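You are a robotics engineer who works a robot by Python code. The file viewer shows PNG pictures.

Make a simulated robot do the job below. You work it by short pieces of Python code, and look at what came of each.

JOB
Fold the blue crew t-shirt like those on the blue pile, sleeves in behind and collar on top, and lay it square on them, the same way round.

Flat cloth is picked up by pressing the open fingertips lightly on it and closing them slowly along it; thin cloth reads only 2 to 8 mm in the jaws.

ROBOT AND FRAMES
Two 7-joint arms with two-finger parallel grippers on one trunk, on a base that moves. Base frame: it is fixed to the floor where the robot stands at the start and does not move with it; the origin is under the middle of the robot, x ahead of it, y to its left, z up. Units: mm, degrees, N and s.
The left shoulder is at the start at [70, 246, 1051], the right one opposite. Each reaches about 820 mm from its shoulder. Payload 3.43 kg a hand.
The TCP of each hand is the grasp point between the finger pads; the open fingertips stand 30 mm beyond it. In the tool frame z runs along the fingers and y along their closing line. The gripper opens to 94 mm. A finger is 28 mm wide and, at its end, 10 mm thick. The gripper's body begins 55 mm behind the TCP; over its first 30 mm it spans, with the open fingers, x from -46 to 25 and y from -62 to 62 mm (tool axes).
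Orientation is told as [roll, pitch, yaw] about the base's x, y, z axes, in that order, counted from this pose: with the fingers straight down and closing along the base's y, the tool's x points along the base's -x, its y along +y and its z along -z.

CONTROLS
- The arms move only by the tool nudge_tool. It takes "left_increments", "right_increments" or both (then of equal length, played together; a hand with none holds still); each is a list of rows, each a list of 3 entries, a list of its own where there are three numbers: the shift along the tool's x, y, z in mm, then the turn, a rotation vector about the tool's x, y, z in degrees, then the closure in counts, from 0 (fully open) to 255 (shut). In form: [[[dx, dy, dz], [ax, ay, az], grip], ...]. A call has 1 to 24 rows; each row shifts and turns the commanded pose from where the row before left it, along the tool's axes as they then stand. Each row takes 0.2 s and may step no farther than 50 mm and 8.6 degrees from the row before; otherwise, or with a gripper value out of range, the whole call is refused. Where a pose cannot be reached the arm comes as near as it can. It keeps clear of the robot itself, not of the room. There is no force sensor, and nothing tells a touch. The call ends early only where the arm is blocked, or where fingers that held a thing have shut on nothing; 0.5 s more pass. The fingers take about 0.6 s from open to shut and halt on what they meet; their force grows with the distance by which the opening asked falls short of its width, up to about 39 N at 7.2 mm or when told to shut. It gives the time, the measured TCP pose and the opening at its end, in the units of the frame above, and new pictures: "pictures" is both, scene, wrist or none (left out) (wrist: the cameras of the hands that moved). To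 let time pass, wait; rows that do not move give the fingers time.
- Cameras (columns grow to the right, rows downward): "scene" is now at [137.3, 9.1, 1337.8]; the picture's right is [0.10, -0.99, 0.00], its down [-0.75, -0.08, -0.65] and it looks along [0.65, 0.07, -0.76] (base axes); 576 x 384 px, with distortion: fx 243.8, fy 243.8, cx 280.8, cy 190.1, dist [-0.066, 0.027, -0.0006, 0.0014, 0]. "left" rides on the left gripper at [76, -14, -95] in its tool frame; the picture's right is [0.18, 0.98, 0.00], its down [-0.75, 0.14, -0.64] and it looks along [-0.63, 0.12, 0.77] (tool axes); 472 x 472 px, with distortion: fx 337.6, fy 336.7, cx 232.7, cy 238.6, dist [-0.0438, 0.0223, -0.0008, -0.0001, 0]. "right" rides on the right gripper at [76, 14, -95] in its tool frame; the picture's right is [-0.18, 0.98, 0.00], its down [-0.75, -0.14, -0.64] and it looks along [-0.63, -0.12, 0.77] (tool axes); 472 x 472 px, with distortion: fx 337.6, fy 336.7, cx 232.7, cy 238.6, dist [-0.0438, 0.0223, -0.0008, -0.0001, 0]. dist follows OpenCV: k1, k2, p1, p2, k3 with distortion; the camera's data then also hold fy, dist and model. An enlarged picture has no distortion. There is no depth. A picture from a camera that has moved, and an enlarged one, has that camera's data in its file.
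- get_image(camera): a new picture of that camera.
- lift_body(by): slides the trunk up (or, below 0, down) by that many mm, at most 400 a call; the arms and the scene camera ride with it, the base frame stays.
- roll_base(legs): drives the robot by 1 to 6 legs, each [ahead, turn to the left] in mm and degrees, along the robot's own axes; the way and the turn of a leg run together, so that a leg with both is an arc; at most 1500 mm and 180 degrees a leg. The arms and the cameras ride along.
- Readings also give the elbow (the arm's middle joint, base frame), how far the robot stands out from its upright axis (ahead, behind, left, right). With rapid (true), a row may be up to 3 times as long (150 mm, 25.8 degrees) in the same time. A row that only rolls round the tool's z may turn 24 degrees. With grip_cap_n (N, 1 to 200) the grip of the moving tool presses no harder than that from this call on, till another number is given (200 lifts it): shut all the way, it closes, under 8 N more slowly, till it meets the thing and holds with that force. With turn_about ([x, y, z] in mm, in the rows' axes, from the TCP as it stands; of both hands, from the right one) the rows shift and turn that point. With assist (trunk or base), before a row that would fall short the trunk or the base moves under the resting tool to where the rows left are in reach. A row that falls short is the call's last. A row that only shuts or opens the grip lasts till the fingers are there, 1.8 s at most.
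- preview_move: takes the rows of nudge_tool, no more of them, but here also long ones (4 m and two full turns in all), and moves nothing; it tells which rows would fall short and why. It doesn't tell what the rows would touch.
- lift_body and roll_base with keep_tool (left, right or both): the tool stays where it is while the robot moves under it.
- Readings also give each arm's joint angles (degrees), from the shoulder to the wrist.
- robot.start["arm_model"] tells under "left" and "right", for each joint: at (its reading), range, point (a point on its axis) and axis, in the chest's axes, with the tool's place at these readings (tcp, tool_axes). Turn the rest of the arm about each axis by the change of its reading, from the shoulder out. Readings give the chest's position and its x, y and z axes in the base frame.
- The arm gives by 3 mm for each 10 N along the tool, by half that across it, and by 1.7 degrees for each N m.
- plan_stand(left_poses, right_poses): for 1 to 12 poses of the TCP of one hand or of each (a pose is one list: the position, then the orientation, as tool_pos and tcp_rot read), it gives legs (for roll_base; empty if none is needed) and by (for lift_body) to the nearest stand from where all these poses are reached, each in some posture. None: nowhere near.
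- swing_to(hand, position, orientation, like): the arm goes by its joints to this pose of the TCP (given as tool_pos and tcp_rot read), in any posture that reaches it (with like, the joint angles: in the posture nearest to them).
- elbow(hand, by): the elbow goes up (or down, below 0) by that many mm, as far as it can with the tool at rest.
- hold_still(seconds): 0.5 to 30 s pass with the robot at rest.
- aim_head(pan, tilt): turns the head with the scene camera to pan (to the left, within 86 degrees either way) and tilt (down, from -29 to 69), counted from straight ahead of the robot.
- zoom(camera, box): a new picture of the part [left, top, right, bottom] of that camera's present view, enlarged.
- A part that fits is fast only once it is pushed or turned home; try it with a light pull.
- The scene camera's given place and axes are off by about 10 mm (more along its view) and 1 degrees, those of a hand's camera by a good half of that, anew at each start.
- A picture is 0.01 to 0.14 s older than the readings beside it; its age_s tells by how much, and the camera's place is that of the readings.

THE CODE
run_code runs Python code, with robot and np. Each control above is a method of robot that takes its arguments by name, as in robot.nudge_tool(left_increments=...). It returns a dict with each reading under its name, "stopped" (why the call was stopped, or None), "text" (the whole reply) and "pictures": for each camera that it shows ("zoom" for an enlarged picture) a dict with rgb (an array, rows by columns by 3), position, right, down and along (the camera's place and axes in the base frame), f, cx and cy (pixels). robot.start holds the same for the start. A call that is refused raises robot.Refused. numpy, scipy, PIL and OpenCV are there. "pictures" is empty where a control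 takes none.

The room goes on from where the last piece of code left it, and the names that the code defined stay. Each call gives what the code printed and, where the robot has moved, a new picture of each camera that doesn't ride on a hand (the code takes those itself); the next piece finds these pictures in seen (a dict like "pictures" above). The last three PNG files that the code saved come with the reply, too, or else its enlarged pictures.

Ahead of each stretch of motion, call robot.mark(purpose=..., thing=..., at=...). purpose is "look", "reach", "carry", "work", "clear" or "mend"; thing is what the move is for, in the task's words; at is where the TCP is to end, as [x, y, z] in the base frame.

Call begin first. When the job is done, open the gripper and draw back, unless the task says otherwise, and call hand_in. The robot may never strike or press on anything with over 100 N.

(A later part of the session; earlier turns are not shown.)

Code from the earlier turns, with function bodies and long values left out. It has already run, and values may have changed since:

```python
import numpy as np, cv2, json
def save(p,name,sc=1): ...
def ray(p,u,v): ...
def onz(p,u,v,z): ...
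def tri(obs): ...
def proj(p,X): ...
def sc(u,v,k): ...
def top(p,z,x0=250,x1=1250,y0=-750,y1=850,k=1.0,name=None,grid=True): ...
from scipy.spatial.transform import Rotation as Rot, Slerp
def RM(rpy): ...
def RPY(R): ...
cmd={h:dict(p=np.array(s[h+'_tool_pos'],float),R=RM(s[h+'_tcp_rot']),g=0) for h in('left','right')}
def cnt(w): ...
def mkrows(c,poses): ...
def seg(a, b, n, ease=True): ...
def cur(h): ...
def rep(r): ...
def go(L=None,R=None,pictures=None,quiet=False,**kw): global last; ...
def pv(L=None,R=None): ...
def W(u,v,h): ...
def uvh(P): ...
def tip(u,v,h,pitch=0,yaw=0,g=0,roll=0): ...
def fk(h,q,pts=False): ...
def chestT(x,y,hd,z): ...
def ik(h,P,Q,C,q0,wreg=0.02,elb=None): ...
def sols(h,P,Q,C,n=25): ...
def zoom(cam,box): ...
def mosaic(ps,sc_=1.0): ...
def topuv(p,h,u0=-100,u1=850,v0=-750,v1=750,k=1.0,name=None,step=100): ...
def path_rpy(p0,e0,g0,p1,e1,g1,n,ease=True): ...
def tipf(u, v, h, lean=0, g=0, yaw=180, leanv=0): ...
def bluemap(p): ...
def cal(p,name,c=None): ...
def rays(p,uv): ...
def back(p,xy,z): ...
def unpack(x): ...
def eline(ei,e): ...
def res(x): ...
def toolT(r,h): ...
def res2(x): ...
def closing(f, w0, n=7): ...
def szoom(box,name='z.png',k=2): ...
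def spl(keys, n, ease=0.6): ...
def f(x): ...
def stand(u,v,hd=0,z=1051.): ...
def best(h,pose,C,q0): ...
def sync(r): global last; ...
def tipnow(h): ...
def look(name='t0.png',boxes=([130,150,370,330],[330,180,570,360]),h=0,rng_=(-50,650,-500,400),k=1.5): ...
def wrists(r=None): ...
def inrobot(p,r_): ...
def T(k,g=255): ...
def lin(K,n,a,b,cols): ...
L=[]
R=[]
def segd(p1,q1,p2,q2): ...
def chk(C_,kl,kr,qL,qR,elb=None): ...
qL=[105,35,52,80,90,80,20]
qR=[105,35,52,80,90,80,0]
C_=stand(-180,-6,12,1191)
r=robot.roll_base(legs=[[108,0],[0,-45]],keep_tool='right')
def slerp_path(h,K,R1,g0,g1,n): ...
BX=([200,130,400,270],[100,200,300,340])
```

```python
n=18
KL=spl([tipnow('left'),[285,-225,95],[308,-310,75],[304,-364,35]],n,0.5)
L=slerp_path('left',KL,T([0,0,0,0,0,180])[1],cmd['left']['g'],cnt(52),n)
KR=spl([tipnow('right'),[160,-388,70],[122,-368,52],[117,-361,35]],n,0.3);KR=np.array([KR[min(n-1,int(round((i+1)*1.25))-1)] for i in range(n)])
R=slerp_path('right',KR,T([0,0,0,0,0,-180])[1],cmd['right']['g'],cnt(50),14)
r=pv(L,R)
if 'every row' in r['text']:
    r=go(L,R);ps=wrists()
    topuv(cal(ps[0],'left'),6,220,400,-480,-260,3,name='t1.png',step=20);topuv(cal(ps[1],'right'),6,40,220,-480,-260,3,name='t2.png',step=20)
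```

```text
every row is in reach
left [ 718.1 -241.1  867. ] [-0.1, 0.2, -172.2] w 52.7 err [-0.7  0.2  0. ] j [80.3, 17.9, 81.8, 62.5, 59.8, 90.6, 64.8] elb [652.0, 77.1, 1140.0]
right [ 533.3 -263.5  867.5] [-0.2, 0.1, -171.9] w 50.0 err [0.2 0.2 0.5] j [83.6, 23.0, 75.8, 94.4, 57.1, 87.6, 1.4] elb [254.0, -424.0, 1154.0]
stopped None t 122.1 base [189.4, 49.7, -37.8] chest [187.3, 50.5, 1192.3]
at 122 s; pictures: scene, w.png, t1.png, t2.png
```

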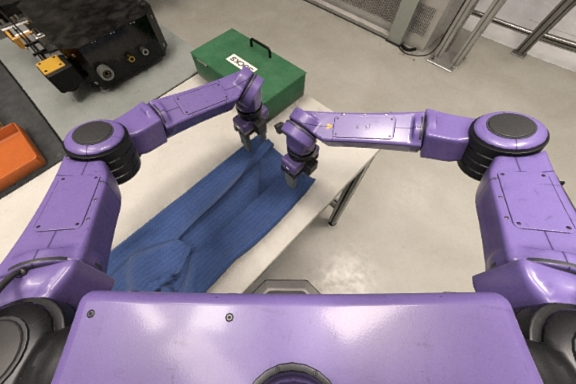

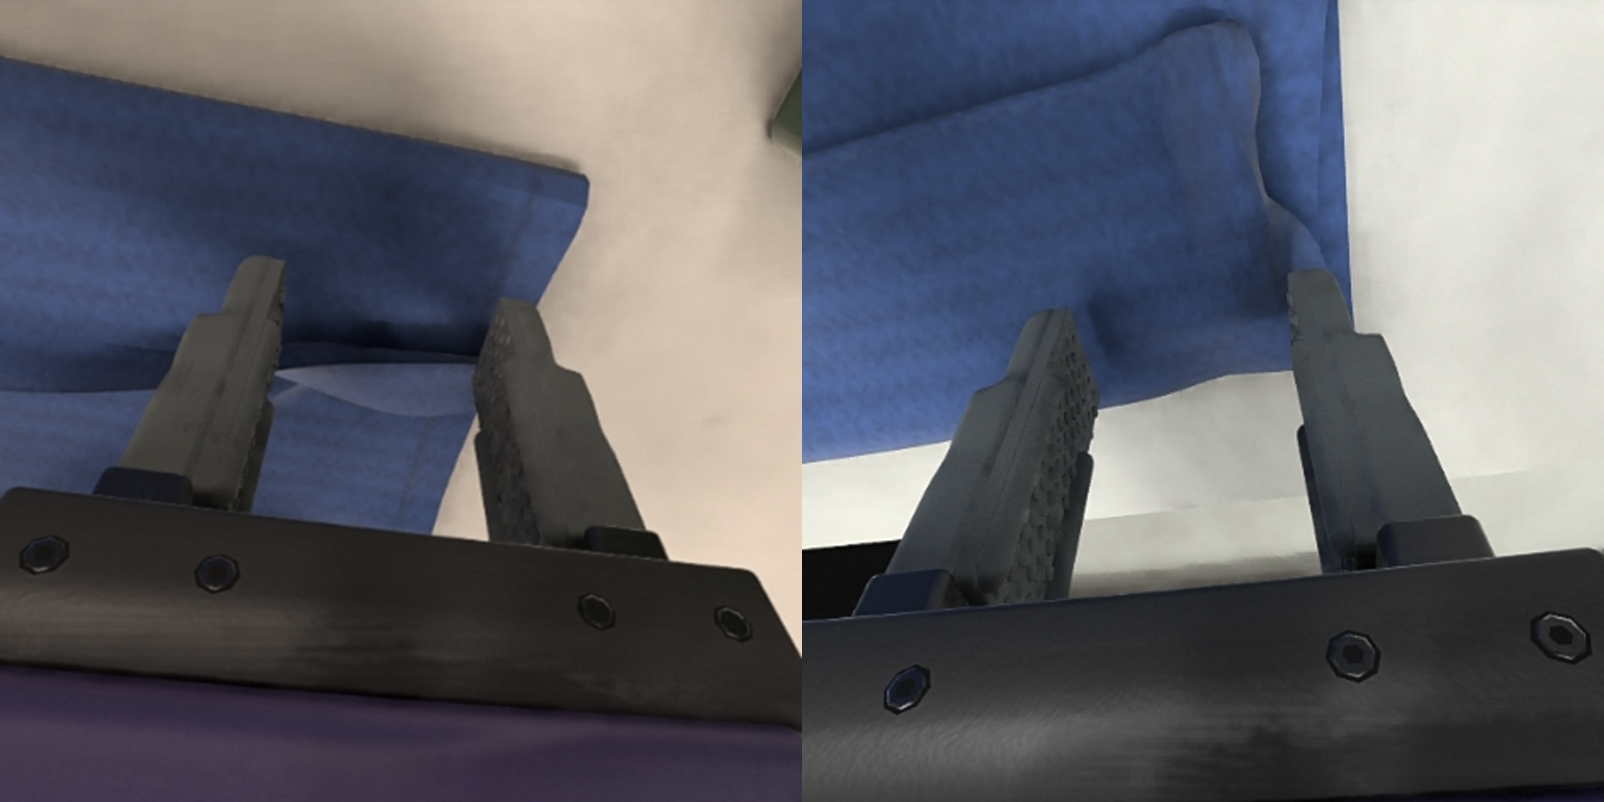

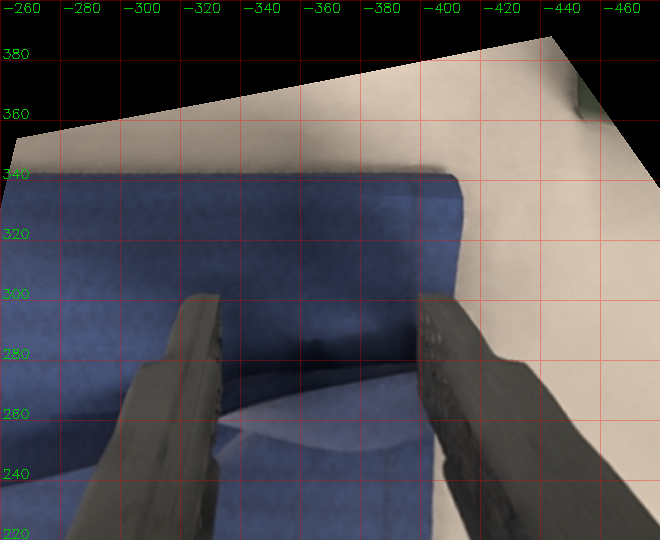

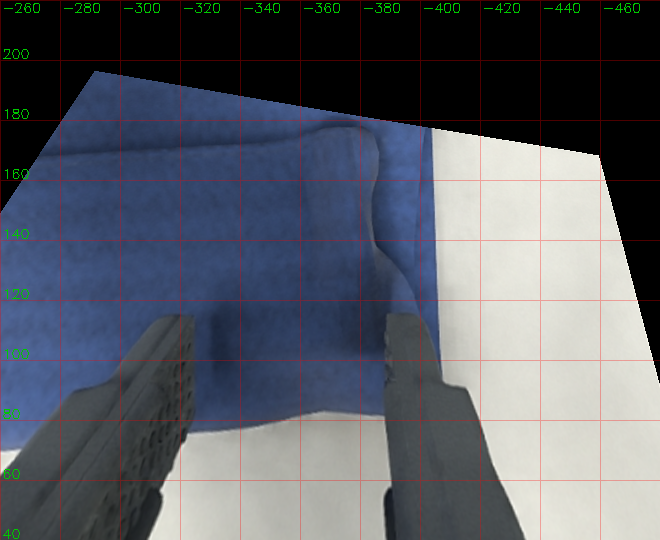

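```python
L=[T([u,-363,h,0,0,180],cnt(52)) for u,h in((309,26),(311,14),(311,5),(311,1),(311,1))];R=[T([117,v,h,0,0,-180],cnt(50)) for v,h in((-360,26),(-359,14),(-359,5),(-359,1),(-359,1))]
r=go(L,R);wrists();
```

```text
left [ 725.5 -239.   835.5] [0.1, 0.3, -172.2] w 49.9 err [-0.1  0.3  2.5] j [76.9, 16.2, 81.7, 57.5, 59.9, 87.0, 63.4] elb [645.0, 72.0, 1124.0]
right [ 532.8 -262.   835.3] [-0.1, 0.2, -172.0] w 50.0 err [-0.1 -0.3  2.3] j [80.3, 21.6, 74.4, 91.5, 55.6, 84.3, 2.4] elb [257.0, -419.0, 1137.0]
stopped None t 123.9 base [189.4, 49.7, -37.8] chest [186.4, 51.1, 1192.4]
at 125 s; pictures: scene, w.png
```

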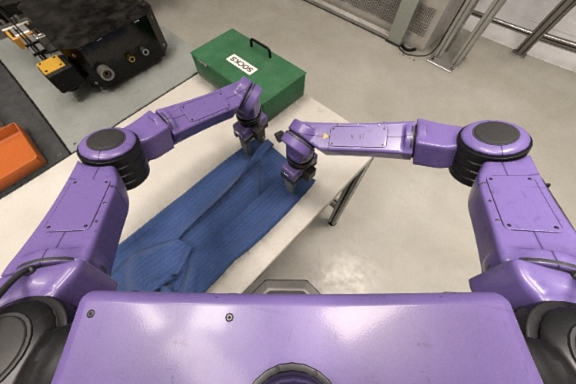

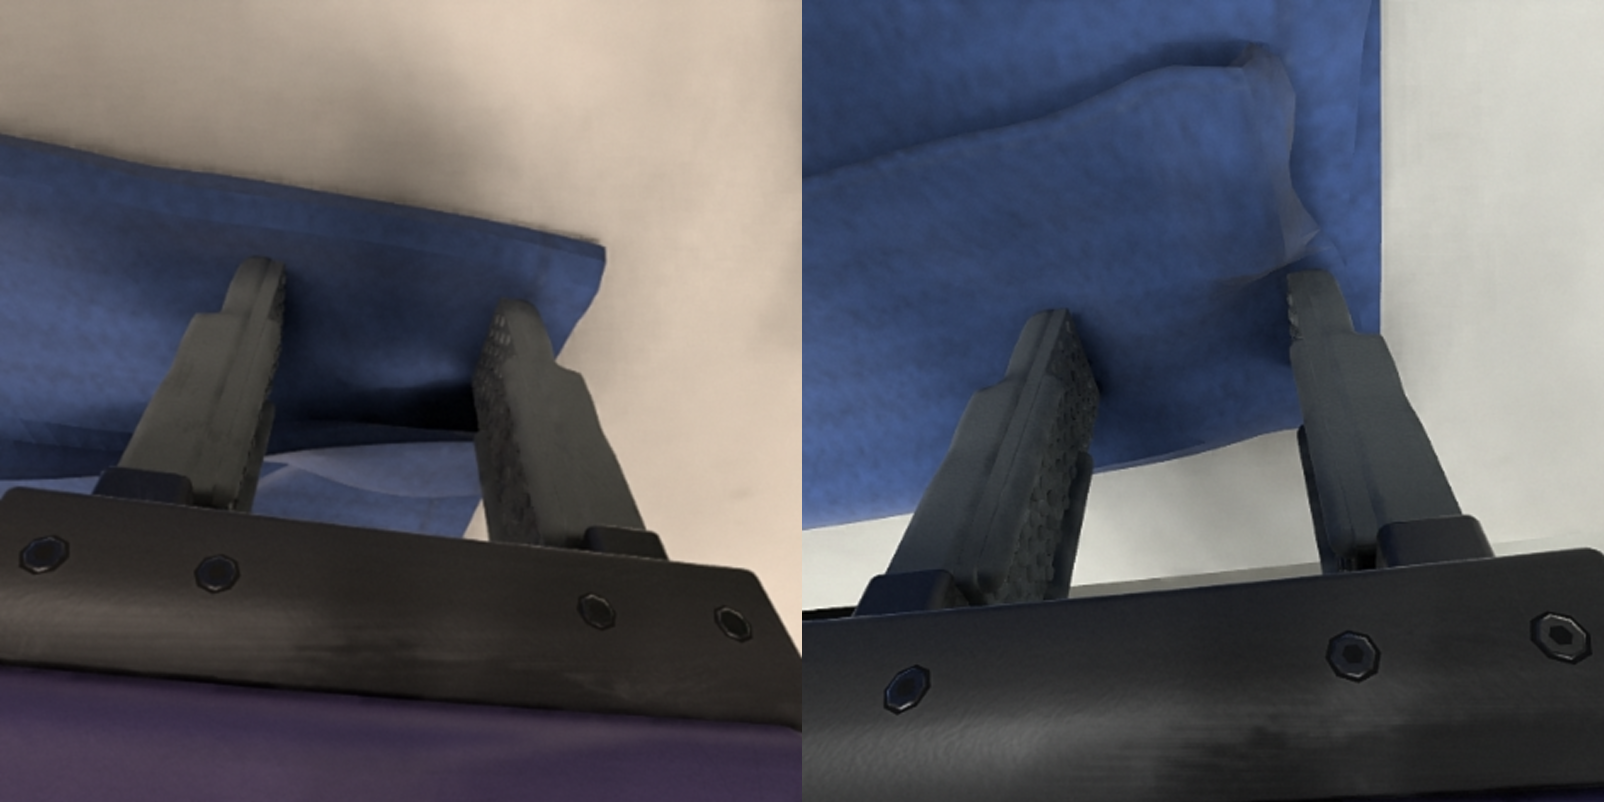

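```python
L=closing(lambda t:T([311,-363+20*t,1,0,0,180]),50,6);R=closing(lambda t:T([117,-359+20*t,1,0,0,-180]),50,6)
for v,h in((0,10),(4,26),(11,46)):
    L.append(T([311,-343+v,1+h,0,0,180]));R.append(T([117,-339+v,1+h,0,0,-180]))
r=go(L,R);wrists();szoom([210,110,360,210])
```

```text
left [ 721.1 -208.4  878.6] [0.1, -0.2, -172.3] w 6.8 err [-0.3  0.2 -0.4] j [81.9, 25.9, 81.4, 72.7, 59.8, 90.9, 66.5] elb [668.0, 114.0, 1150.0]
right [ 528.9 -231.3  879.1] [-0.1, 0.2, -172.0] w 6.1 err [ 0.2 -0.3  0.1] j [84.8, 20.7, 75.9, 97.7, 56.6, 89.0, 6.3] elb [264.0, -418.0, 1160.0]
stopped None t 127.4 base [189.4, 49.7, -37.8] chest [187.5, 50.3, 1192.3]
at 128 s; pictures: scene, w.png, z.png
```

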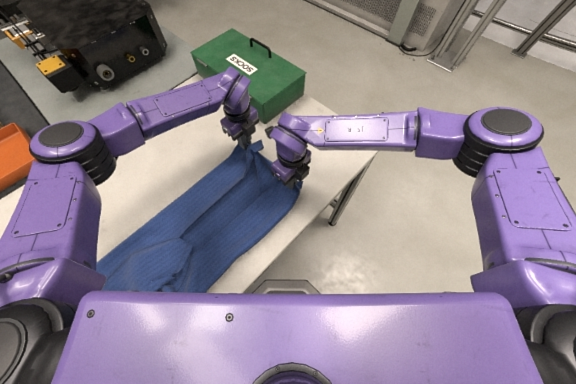

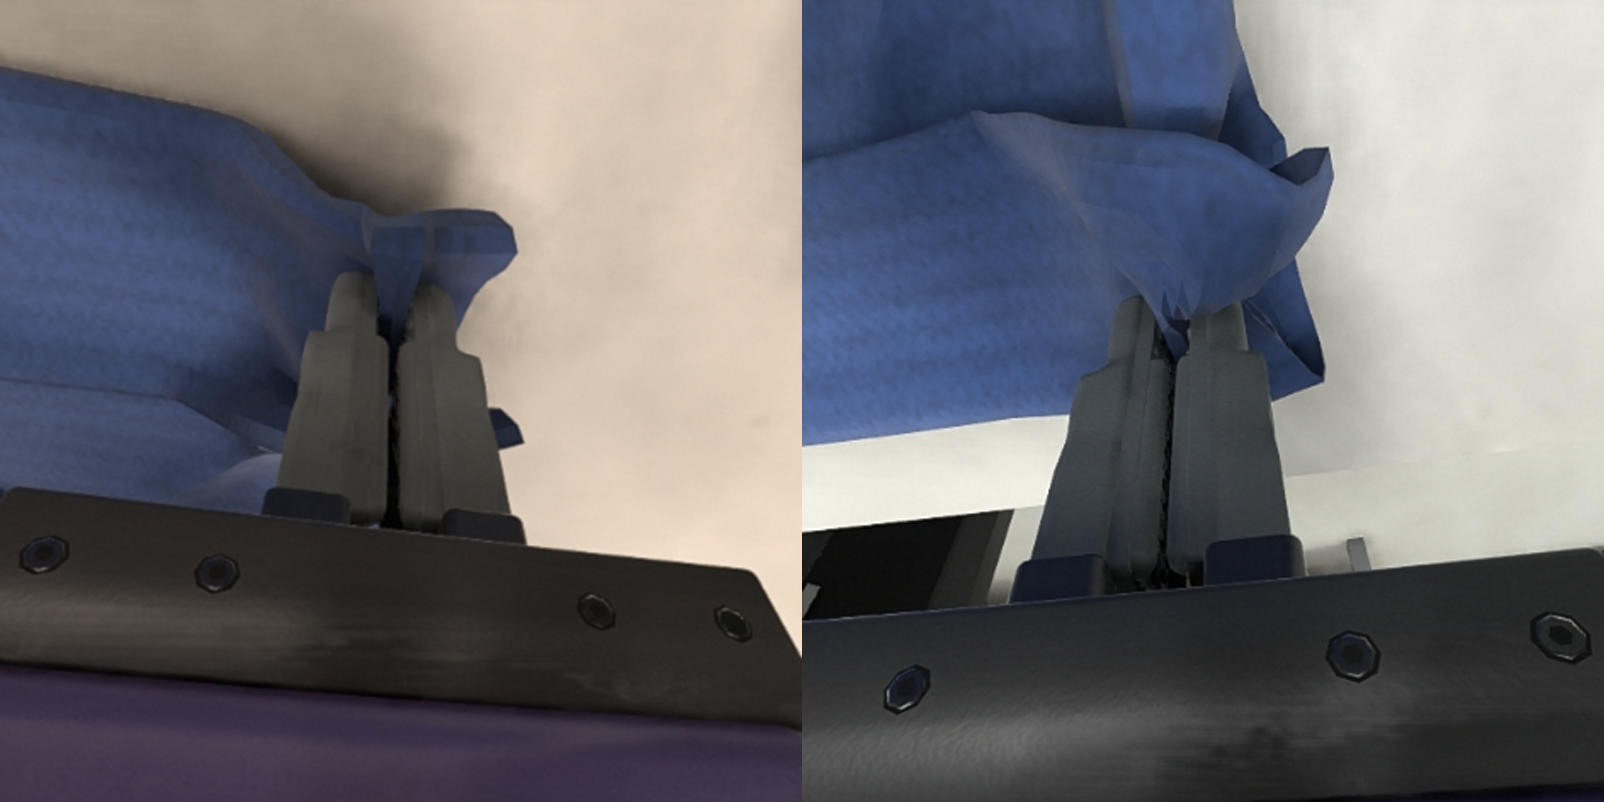

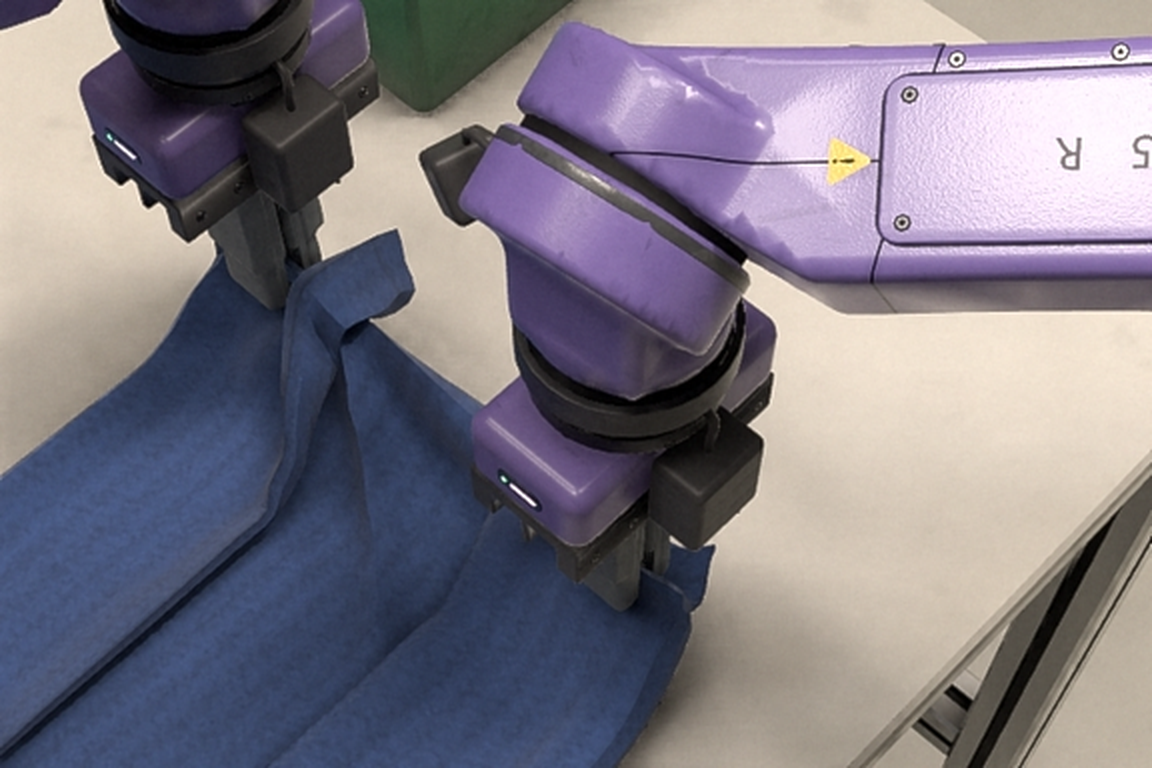

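```python
K=spl([[-330,47,0,0],[-300,100,0,0],[-245,163,0,2],[-175,210,0,5],[-115,228,0,8]],13,0.5)
L=[T([311,k[0]-2,k[1],0,k[3],180]) for k in K];R=[T([117,k[0]+2,k[1],0,k[3],-180]) for k in K]
r=pv(L,R)
if 'every row' in r['text']:
    robot.mark(purpose='work',thing='blue t-shirt, fold the hem up to the shoulders',at=[float(x) for x in T([311,178,35,0,45,180])[0]])
    r=go(L,R);wrists()
```

```text
every row is in reach
left [ 691.5    9.  1059.6] [8.0, -0.1, -172.3] w 6.8 err [-0.2  0.5 -0.1] j [103.7, 77.7, 85.9, 125.1, 63.6, 106.5, 59.7] elb [634.0, 365.0, 1210.0]
right [ 498.7  -14.  1059.7] [7.7, 0.1, -172.1] w 6.1 err [-0.2 -0.1 -0. ] j [105.1, -9.6, 90.7, 98.5, 63.4, 113.5, 24.5] elb [352.0, -292.0, 1264.0]
stopped None t 131.3 base [189.4, 49.7, -37.8] chest [187.5, 50.3, 1190.2]
at 132 s; pictures: scene, w.png
```

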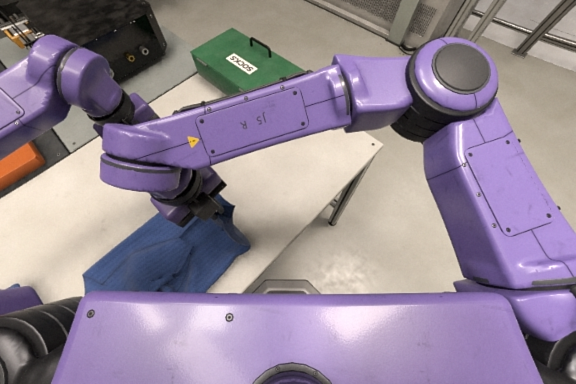

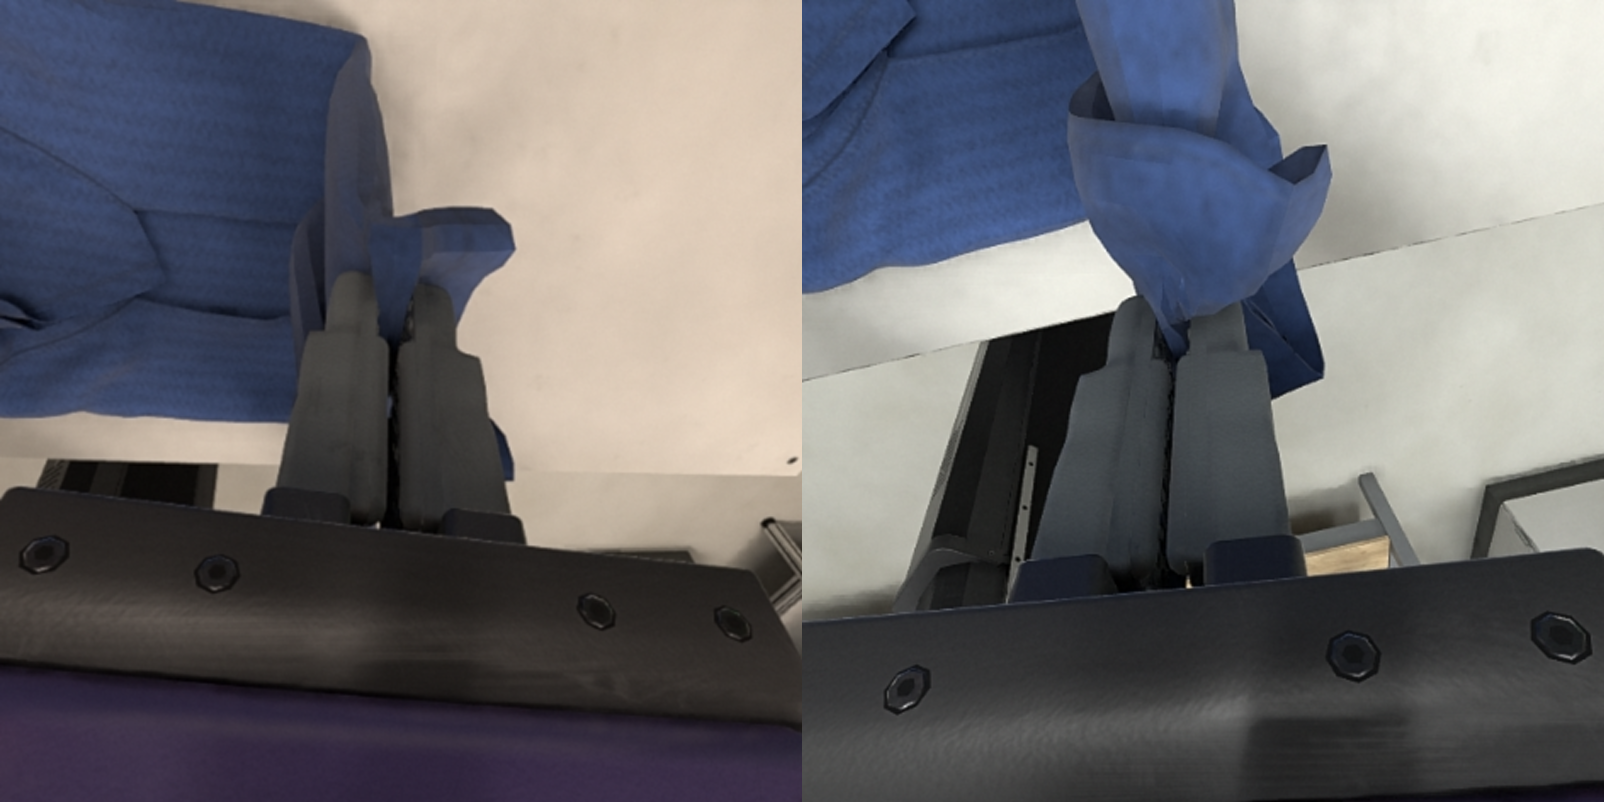

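```python
r=robot.roll_base(legs=[[0,42]],keep_tool='both');rep(r);sync(r)
print(uvh([*r['robot x, y, heading'][:2],0]),tipnow('left'),tipnow('right'))
keys=[[-115,228,8,8],[0,213,22,15],[90,160,35,22],[150,95,42,26],[176,45,45,28]]
K=spl(keys,14,0.4)
L=[T([311,k[0]-2,k[1],0,k[2],180]) for k in K];R=[T([117,k[0]+2,k[1],0,k[3],-180]) for k in K]
print(K.round());r=pv(L,R)
```

```text
left [ 691.6    8.2 1059.8] [8.0, -0.2, -172.1] w 6.8 err [-0.1 -0.3  0.1] j [99.7, 7.4, 87.7, 77.6, 71.0, 100.4, 43.0] elb [526.0, 328.0, 1237.0]
right [ 498.7  -14.1 1059.6] [7.9, 0.2, -172.2] w 6.1 err [-0.2 -0.2 -0.1] j [102.9, 36.6, 90.9, 133.2, 62.8, 119.9, 51.9] elb [527.0, -322.0, 1246.0]
stopped None t 138.7 base [188.2, 52.8, 3.8] chest [187.5, 50.6, 1189.3]
[-181.8   -0.6 -802. ] [ 310.8 -117.3  228.1] [ 116.9 -113.2  227.9]
[[-97. 228.  10.   9.]
 [-75. 226.  13.  10.]
 [-51. 223.  16.  12.]
 [-24. 218.  19.  13.]
 [  3. 212.  22.  15.]
 [ 31. 201.  26.  17.]
 [ 59. 183.  31.  20.]
 [ 85. 164.  34.  22.]
 [109. 144.  37.  23.]
 [129. 122.  40.  25.]
 [146. 100.  42.  26.]
 [159.  80.  43.  27.]
 [169.  61.  44.  27.]
 [176.  45.  45.  28.]]
right hand would fall short: row 10, 11, 12, 13, 14 (row 10: the arm would meet the robot's body; short by 31.0 mm and 1.0 degrees; no clear posture reaches the last pose from here; it does with the tool turned by [30.0, 4.0, 0.0] degrees about the base axes; with assist the robot looks for a place from which the rows are in reach)
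at 139 s; pictures: scene
```

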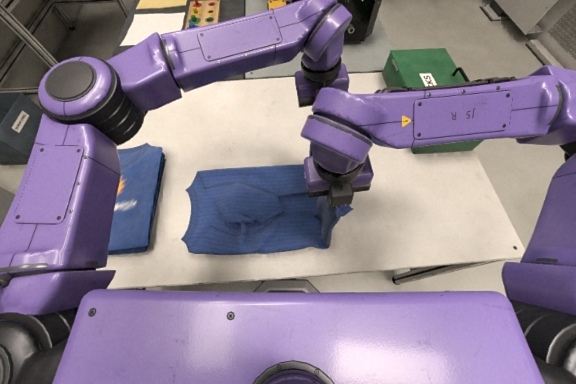

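```python
r=go(L[:7],R[:7])
if not r['stopped']:
    r=robot.roll_base(legs=[[0,22]],keep_tool='both');rep(r);sync(r)
    BX=([200,140,400,280],[280,160,480,300]);look(boxes=BX);wrists()
    keys=[[59,183,31,20],[110,142,38,24],[150,95,43,27],[176,45,46,30]]
    K=spl(keys,9,0.4)
    L=[T([311,k[0]-2,k[1],0,k[2],180]) for k in K];R=[T([117,k[0]+2,k[1],0,k[3],-180]) for k in K]
    print(K.round());r=pv(L,R)
```

```text
left [ 666.2  192.  1011. ] [30.7, 0.0, -172.1] w 6.8 err [-0.3 -0.2 -0.3] j [82.4, 53.8, 96.4, 108.9, 80.8, 77.5, 33.6] elb [419.0, 530.0, 1167.0]
right [ 474.9  164.  1013.8] [19.6, 0.0, -172.3] w 5.2 err [ 0.4 -0.6  0. ] j [102.0, -9.5, 83.3, 96.7, 61.5, 123.6, 57.7] elb [543.0, -95.0, 1244.0]
stopped None t 142.1 base [188.2, 52.8, 3.7] chest [187.5, 50.3, 1189.3]
left [ 666.3  193.  1011.1] [30.7, 0.0, -172.0] w 6.8 err [-0.2  0.8 -0.2] j [84.7, 16.7, 94.3, 82.0, 82.5, 82.9, 19.7] elb [374.0, 477.0, 1166.0]
right [ 474.3  165.2 1013.8] [19.6, 0.1, -172.3] w 5.2 err [-0.2  0.6  0. ] j [98.7, 15.4, 84.0, 115.8, 61.2, 125.1, 74.2] elb [635.1, -58.9, 1230.0]
stopped None t 146.8 base [186.5, 49.0, 25.9] chest [187.3, 50.8, 1189.8]
[[ 71. 175.  33.  21.]
 [ 86. 163.  35.  22.]
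 [102. 149.  37.  23.]
 [120. 132.  39.  25.]
 [136. 113.  41.  26.]
 [151.  94.  43.  27.]
 [162.  75.  44.  28.]
 [170.  59.  45.  29.]
 [176.  45.  46.  30.]]
every row is in reach
at 147 s; pictures: scene, t0.png, w.png
```

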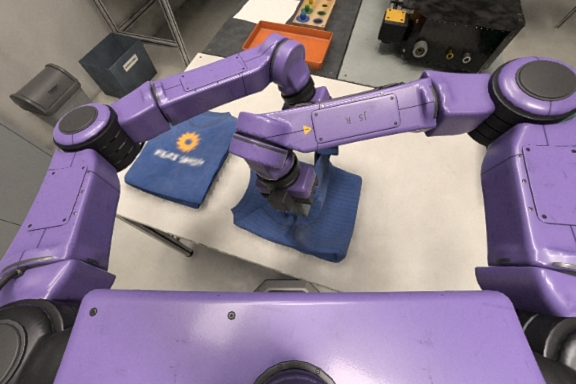

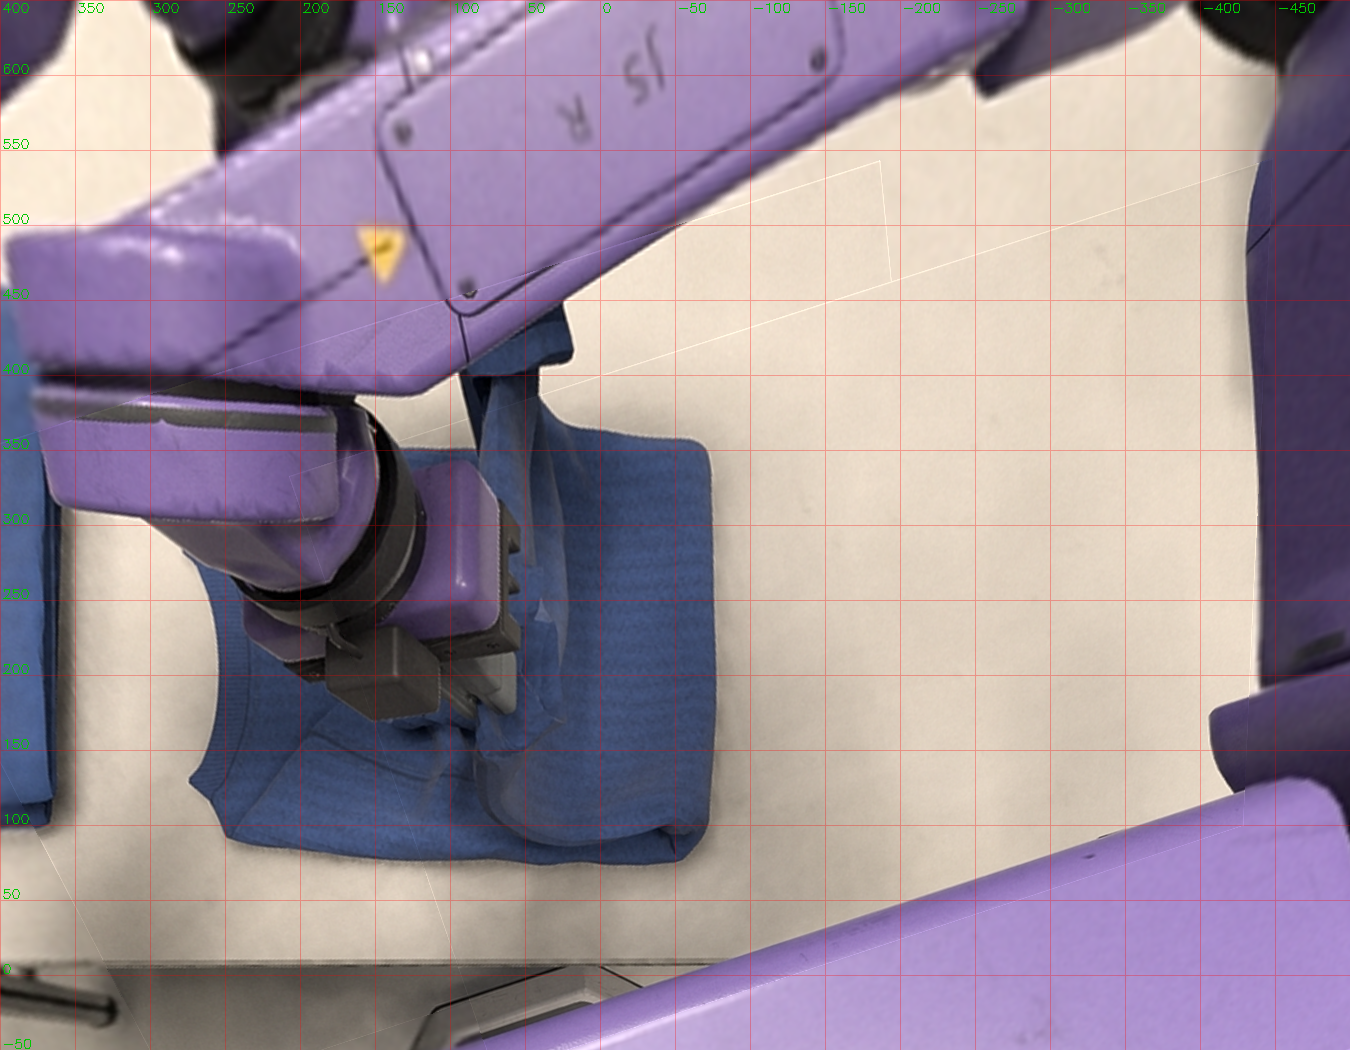

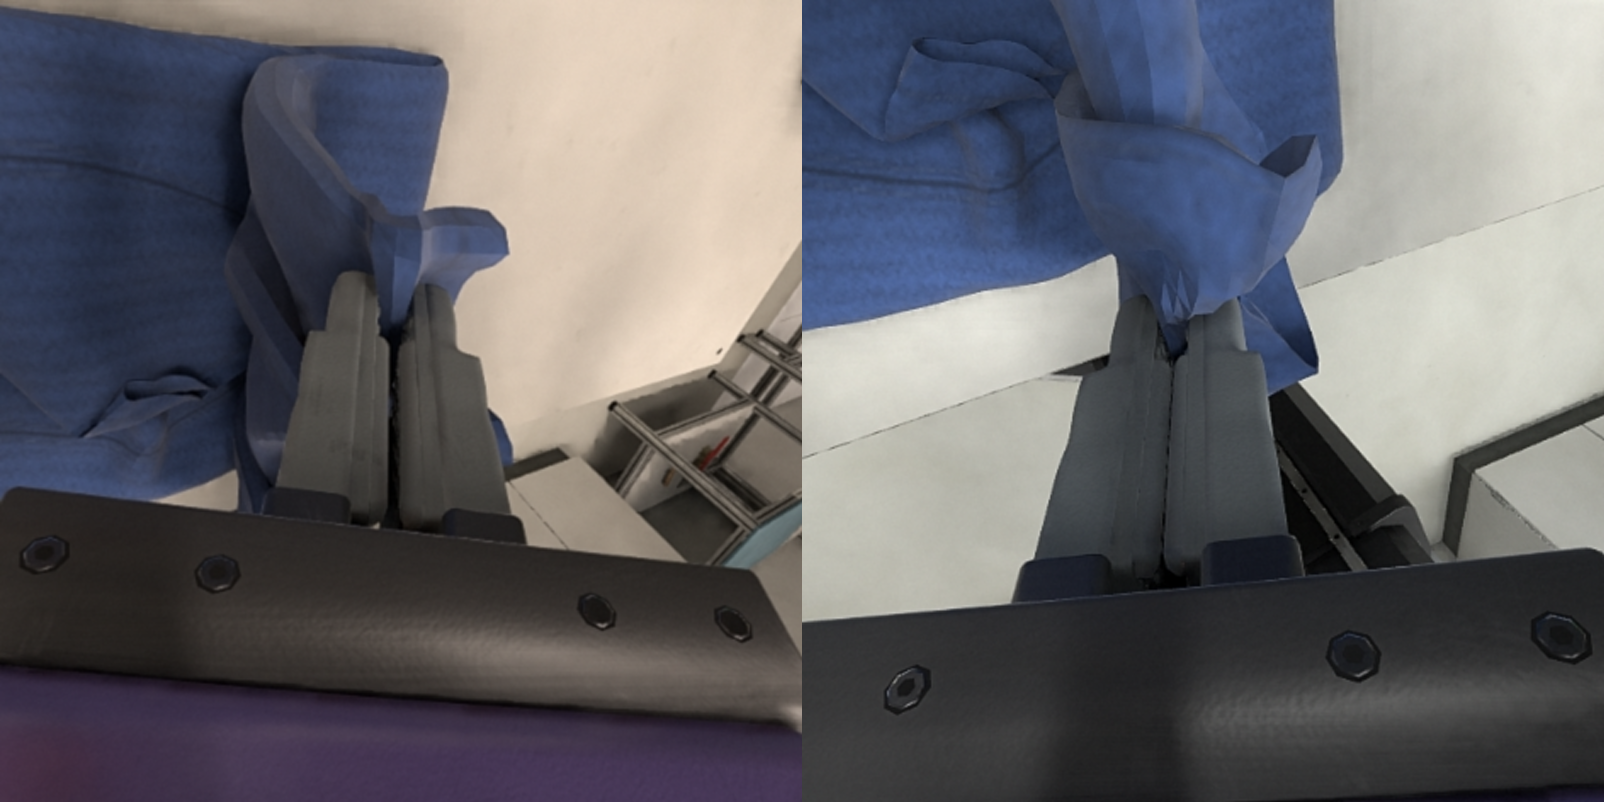

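```python
for ll,lr in((52,40),(50,36),(46,30)):
    keys=[[59,183,31,20,0],[110,142,31+(ll-31)*.45,20+(lr-20)*.45,-2],[150,95,31+(ll-31)*.8,20+(lr-20)*.8,-4],[176,45,ll,lr,-5]]
    K=spl(keys,9,0.4)
    L=[T([311+k[4],k[0]-2,k[1],0,k[2],180]) for k in K];R=[T([117+k[4],k[0]+2,k[1],0,k[3],-180]) for k in K]
    r=pv(L+[T([306,225,60,0,ll-8,180],cnt(30))],R+[T([112,225,60,0,lr-10,-180],cnt(30))])
    if 'every row' in r['text']: break
print(ll,lr)
if 'every row' in r['text']:
    r=go(L,R);look(boxes=BX);wrists()
```

```text
right hand would fall short: row 8, 9, 10 (row 8: the arm would meet the robot's body; short by 6.0 mm and 0.0 degrees; no clear posture reaches the last pose from here; it does with the tool turned by [15.0, 2.0, 0.0] degrees about the base axes; with assist the robot looks for a place from which the rows are in reach)
every row is in reach
50 36
left [644.7 314.1 866.7] [49.8, 0.1, -172.2] w 6.7 err [ 0.  -0.7  0.4] j [62.1, 29.8, 99.8, 70.2, 98.2, 76.7, -16.7] elb [304.0, 513.0, 1071.0]
right [452.7 287.3 871.7] [36.0, -0.1, -172.2] w 5.0 err [0.1 0.2 0.4] j [81.4, -23.1, 67.5, 60.9, 52.0, 132.1, 54.5] elb [523.0, 95.0, 1142.0]
stopped None t 150.0 base [186.5, 49.0, 25.9] chest [187.3, 50.5, 1190.7]
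at 153 s; pictures: scene, t0.png, w.png
```

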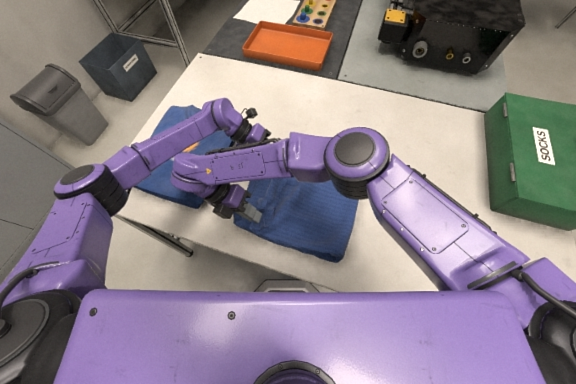

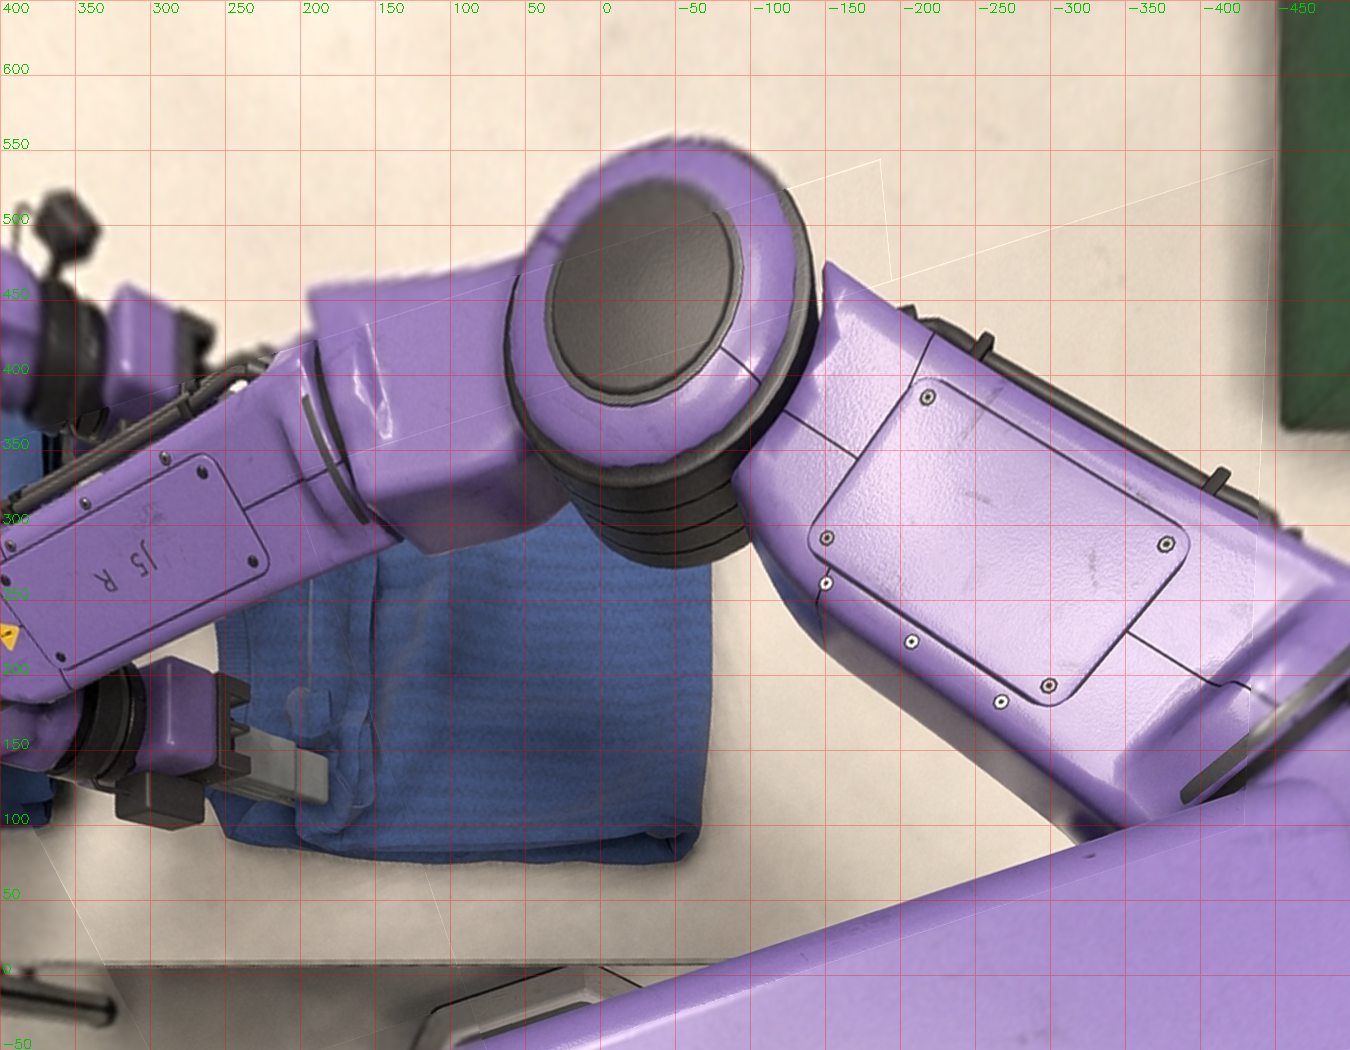

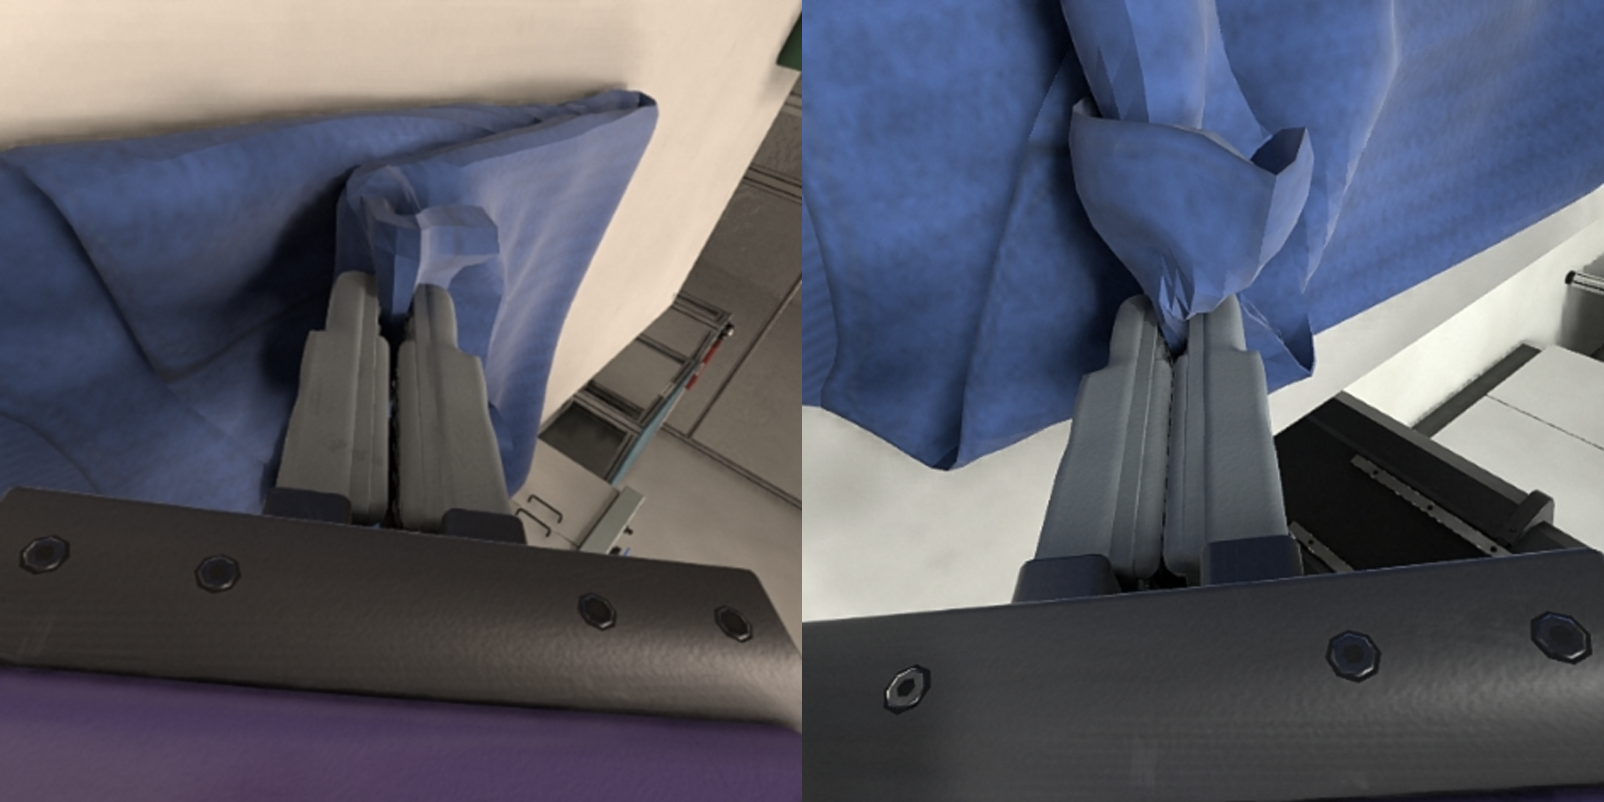

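```python
L=[];R=[]
for v,h,dl,w in((186,40,1,0),(196,34,2,0),(201,32,2,0),(202,32,2,17),(207,33,2,21),(218,36,1,25),(234,42,-2,29),(248,54,-8,33),(254,72,-15,38),(252,92,-22,42)):
    g=255 if w==0 else cnt(w)
    L.append(T([306,v-2,h,0,50+dl,180],g));R.append(T([112,v+2,h,0,34+dl*1.3 if dl<0 else 35,-180],g))
r=pv(L,R)
if 'every row' in r['text']:
    r=go(L,R);look(boxes=BX);wrists()
```

```text
right hand would fall short: row 1, 2, 3, 4, 5, 6, 7, 8, 9 (row 1: the arm would meet the robot's body; short by 9.0 mm and 1.0 degrees; another posture of the arm reaches the last pose; with assist the robot looks for a place from which the rows are in reach)
at 156 s; pictures: scene
```

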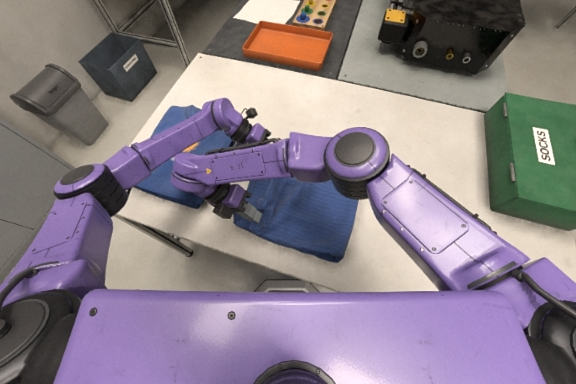

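```python
L=[];R=[]
for v,h,dl,w in((186,40,1,0),(196,34,2,0),(201,32,2,0),(202,32,2,17),(207,33,2,21),(218,36,1,25),(234,42,-2,29),(246,54,-8,33),(250,72,-16,38),(244,92,-24,42)):
    g=255 if w==0 else cnt(w);lr=np.degrees(np.arcsin((300-(v+2))/220))
    L.append(T([306,v-2,h,0,50+dl,180],g));R.append(T([112,v+2,h,0,lr,-180],g))
r=pv(L,R)
if 'every row' in r['text']:
    r=go(L,R);look(boxes=BX);wrists()
```

```text
every row is in reach
left [636.9 373.2 920.3] [25.8, 0.0, -172.0] w 41.6 err [ 0.1  0.8 -0.7] j [78.7, 35.0, 90.2, 80.3, 81.5, 84.4, -2.2] elb [304.0, 539.0, 1141.1]
right [444.5 344.8 922.7] [14.3, 0.0, -172.2] w 42.1 err [-0.3  0.5 -0.4] j [82.3, -16.7, 82.8, 70.9, 48.3, 119.1, 66.2] elb [548.0, 77.0, 1151.0]
stopped None t 161.8 base [186.5, 49.0, 25.9] chest [187.3, 51.2, 1190.7]
at 162 s; pictures: scene, t0.png, w.png
```

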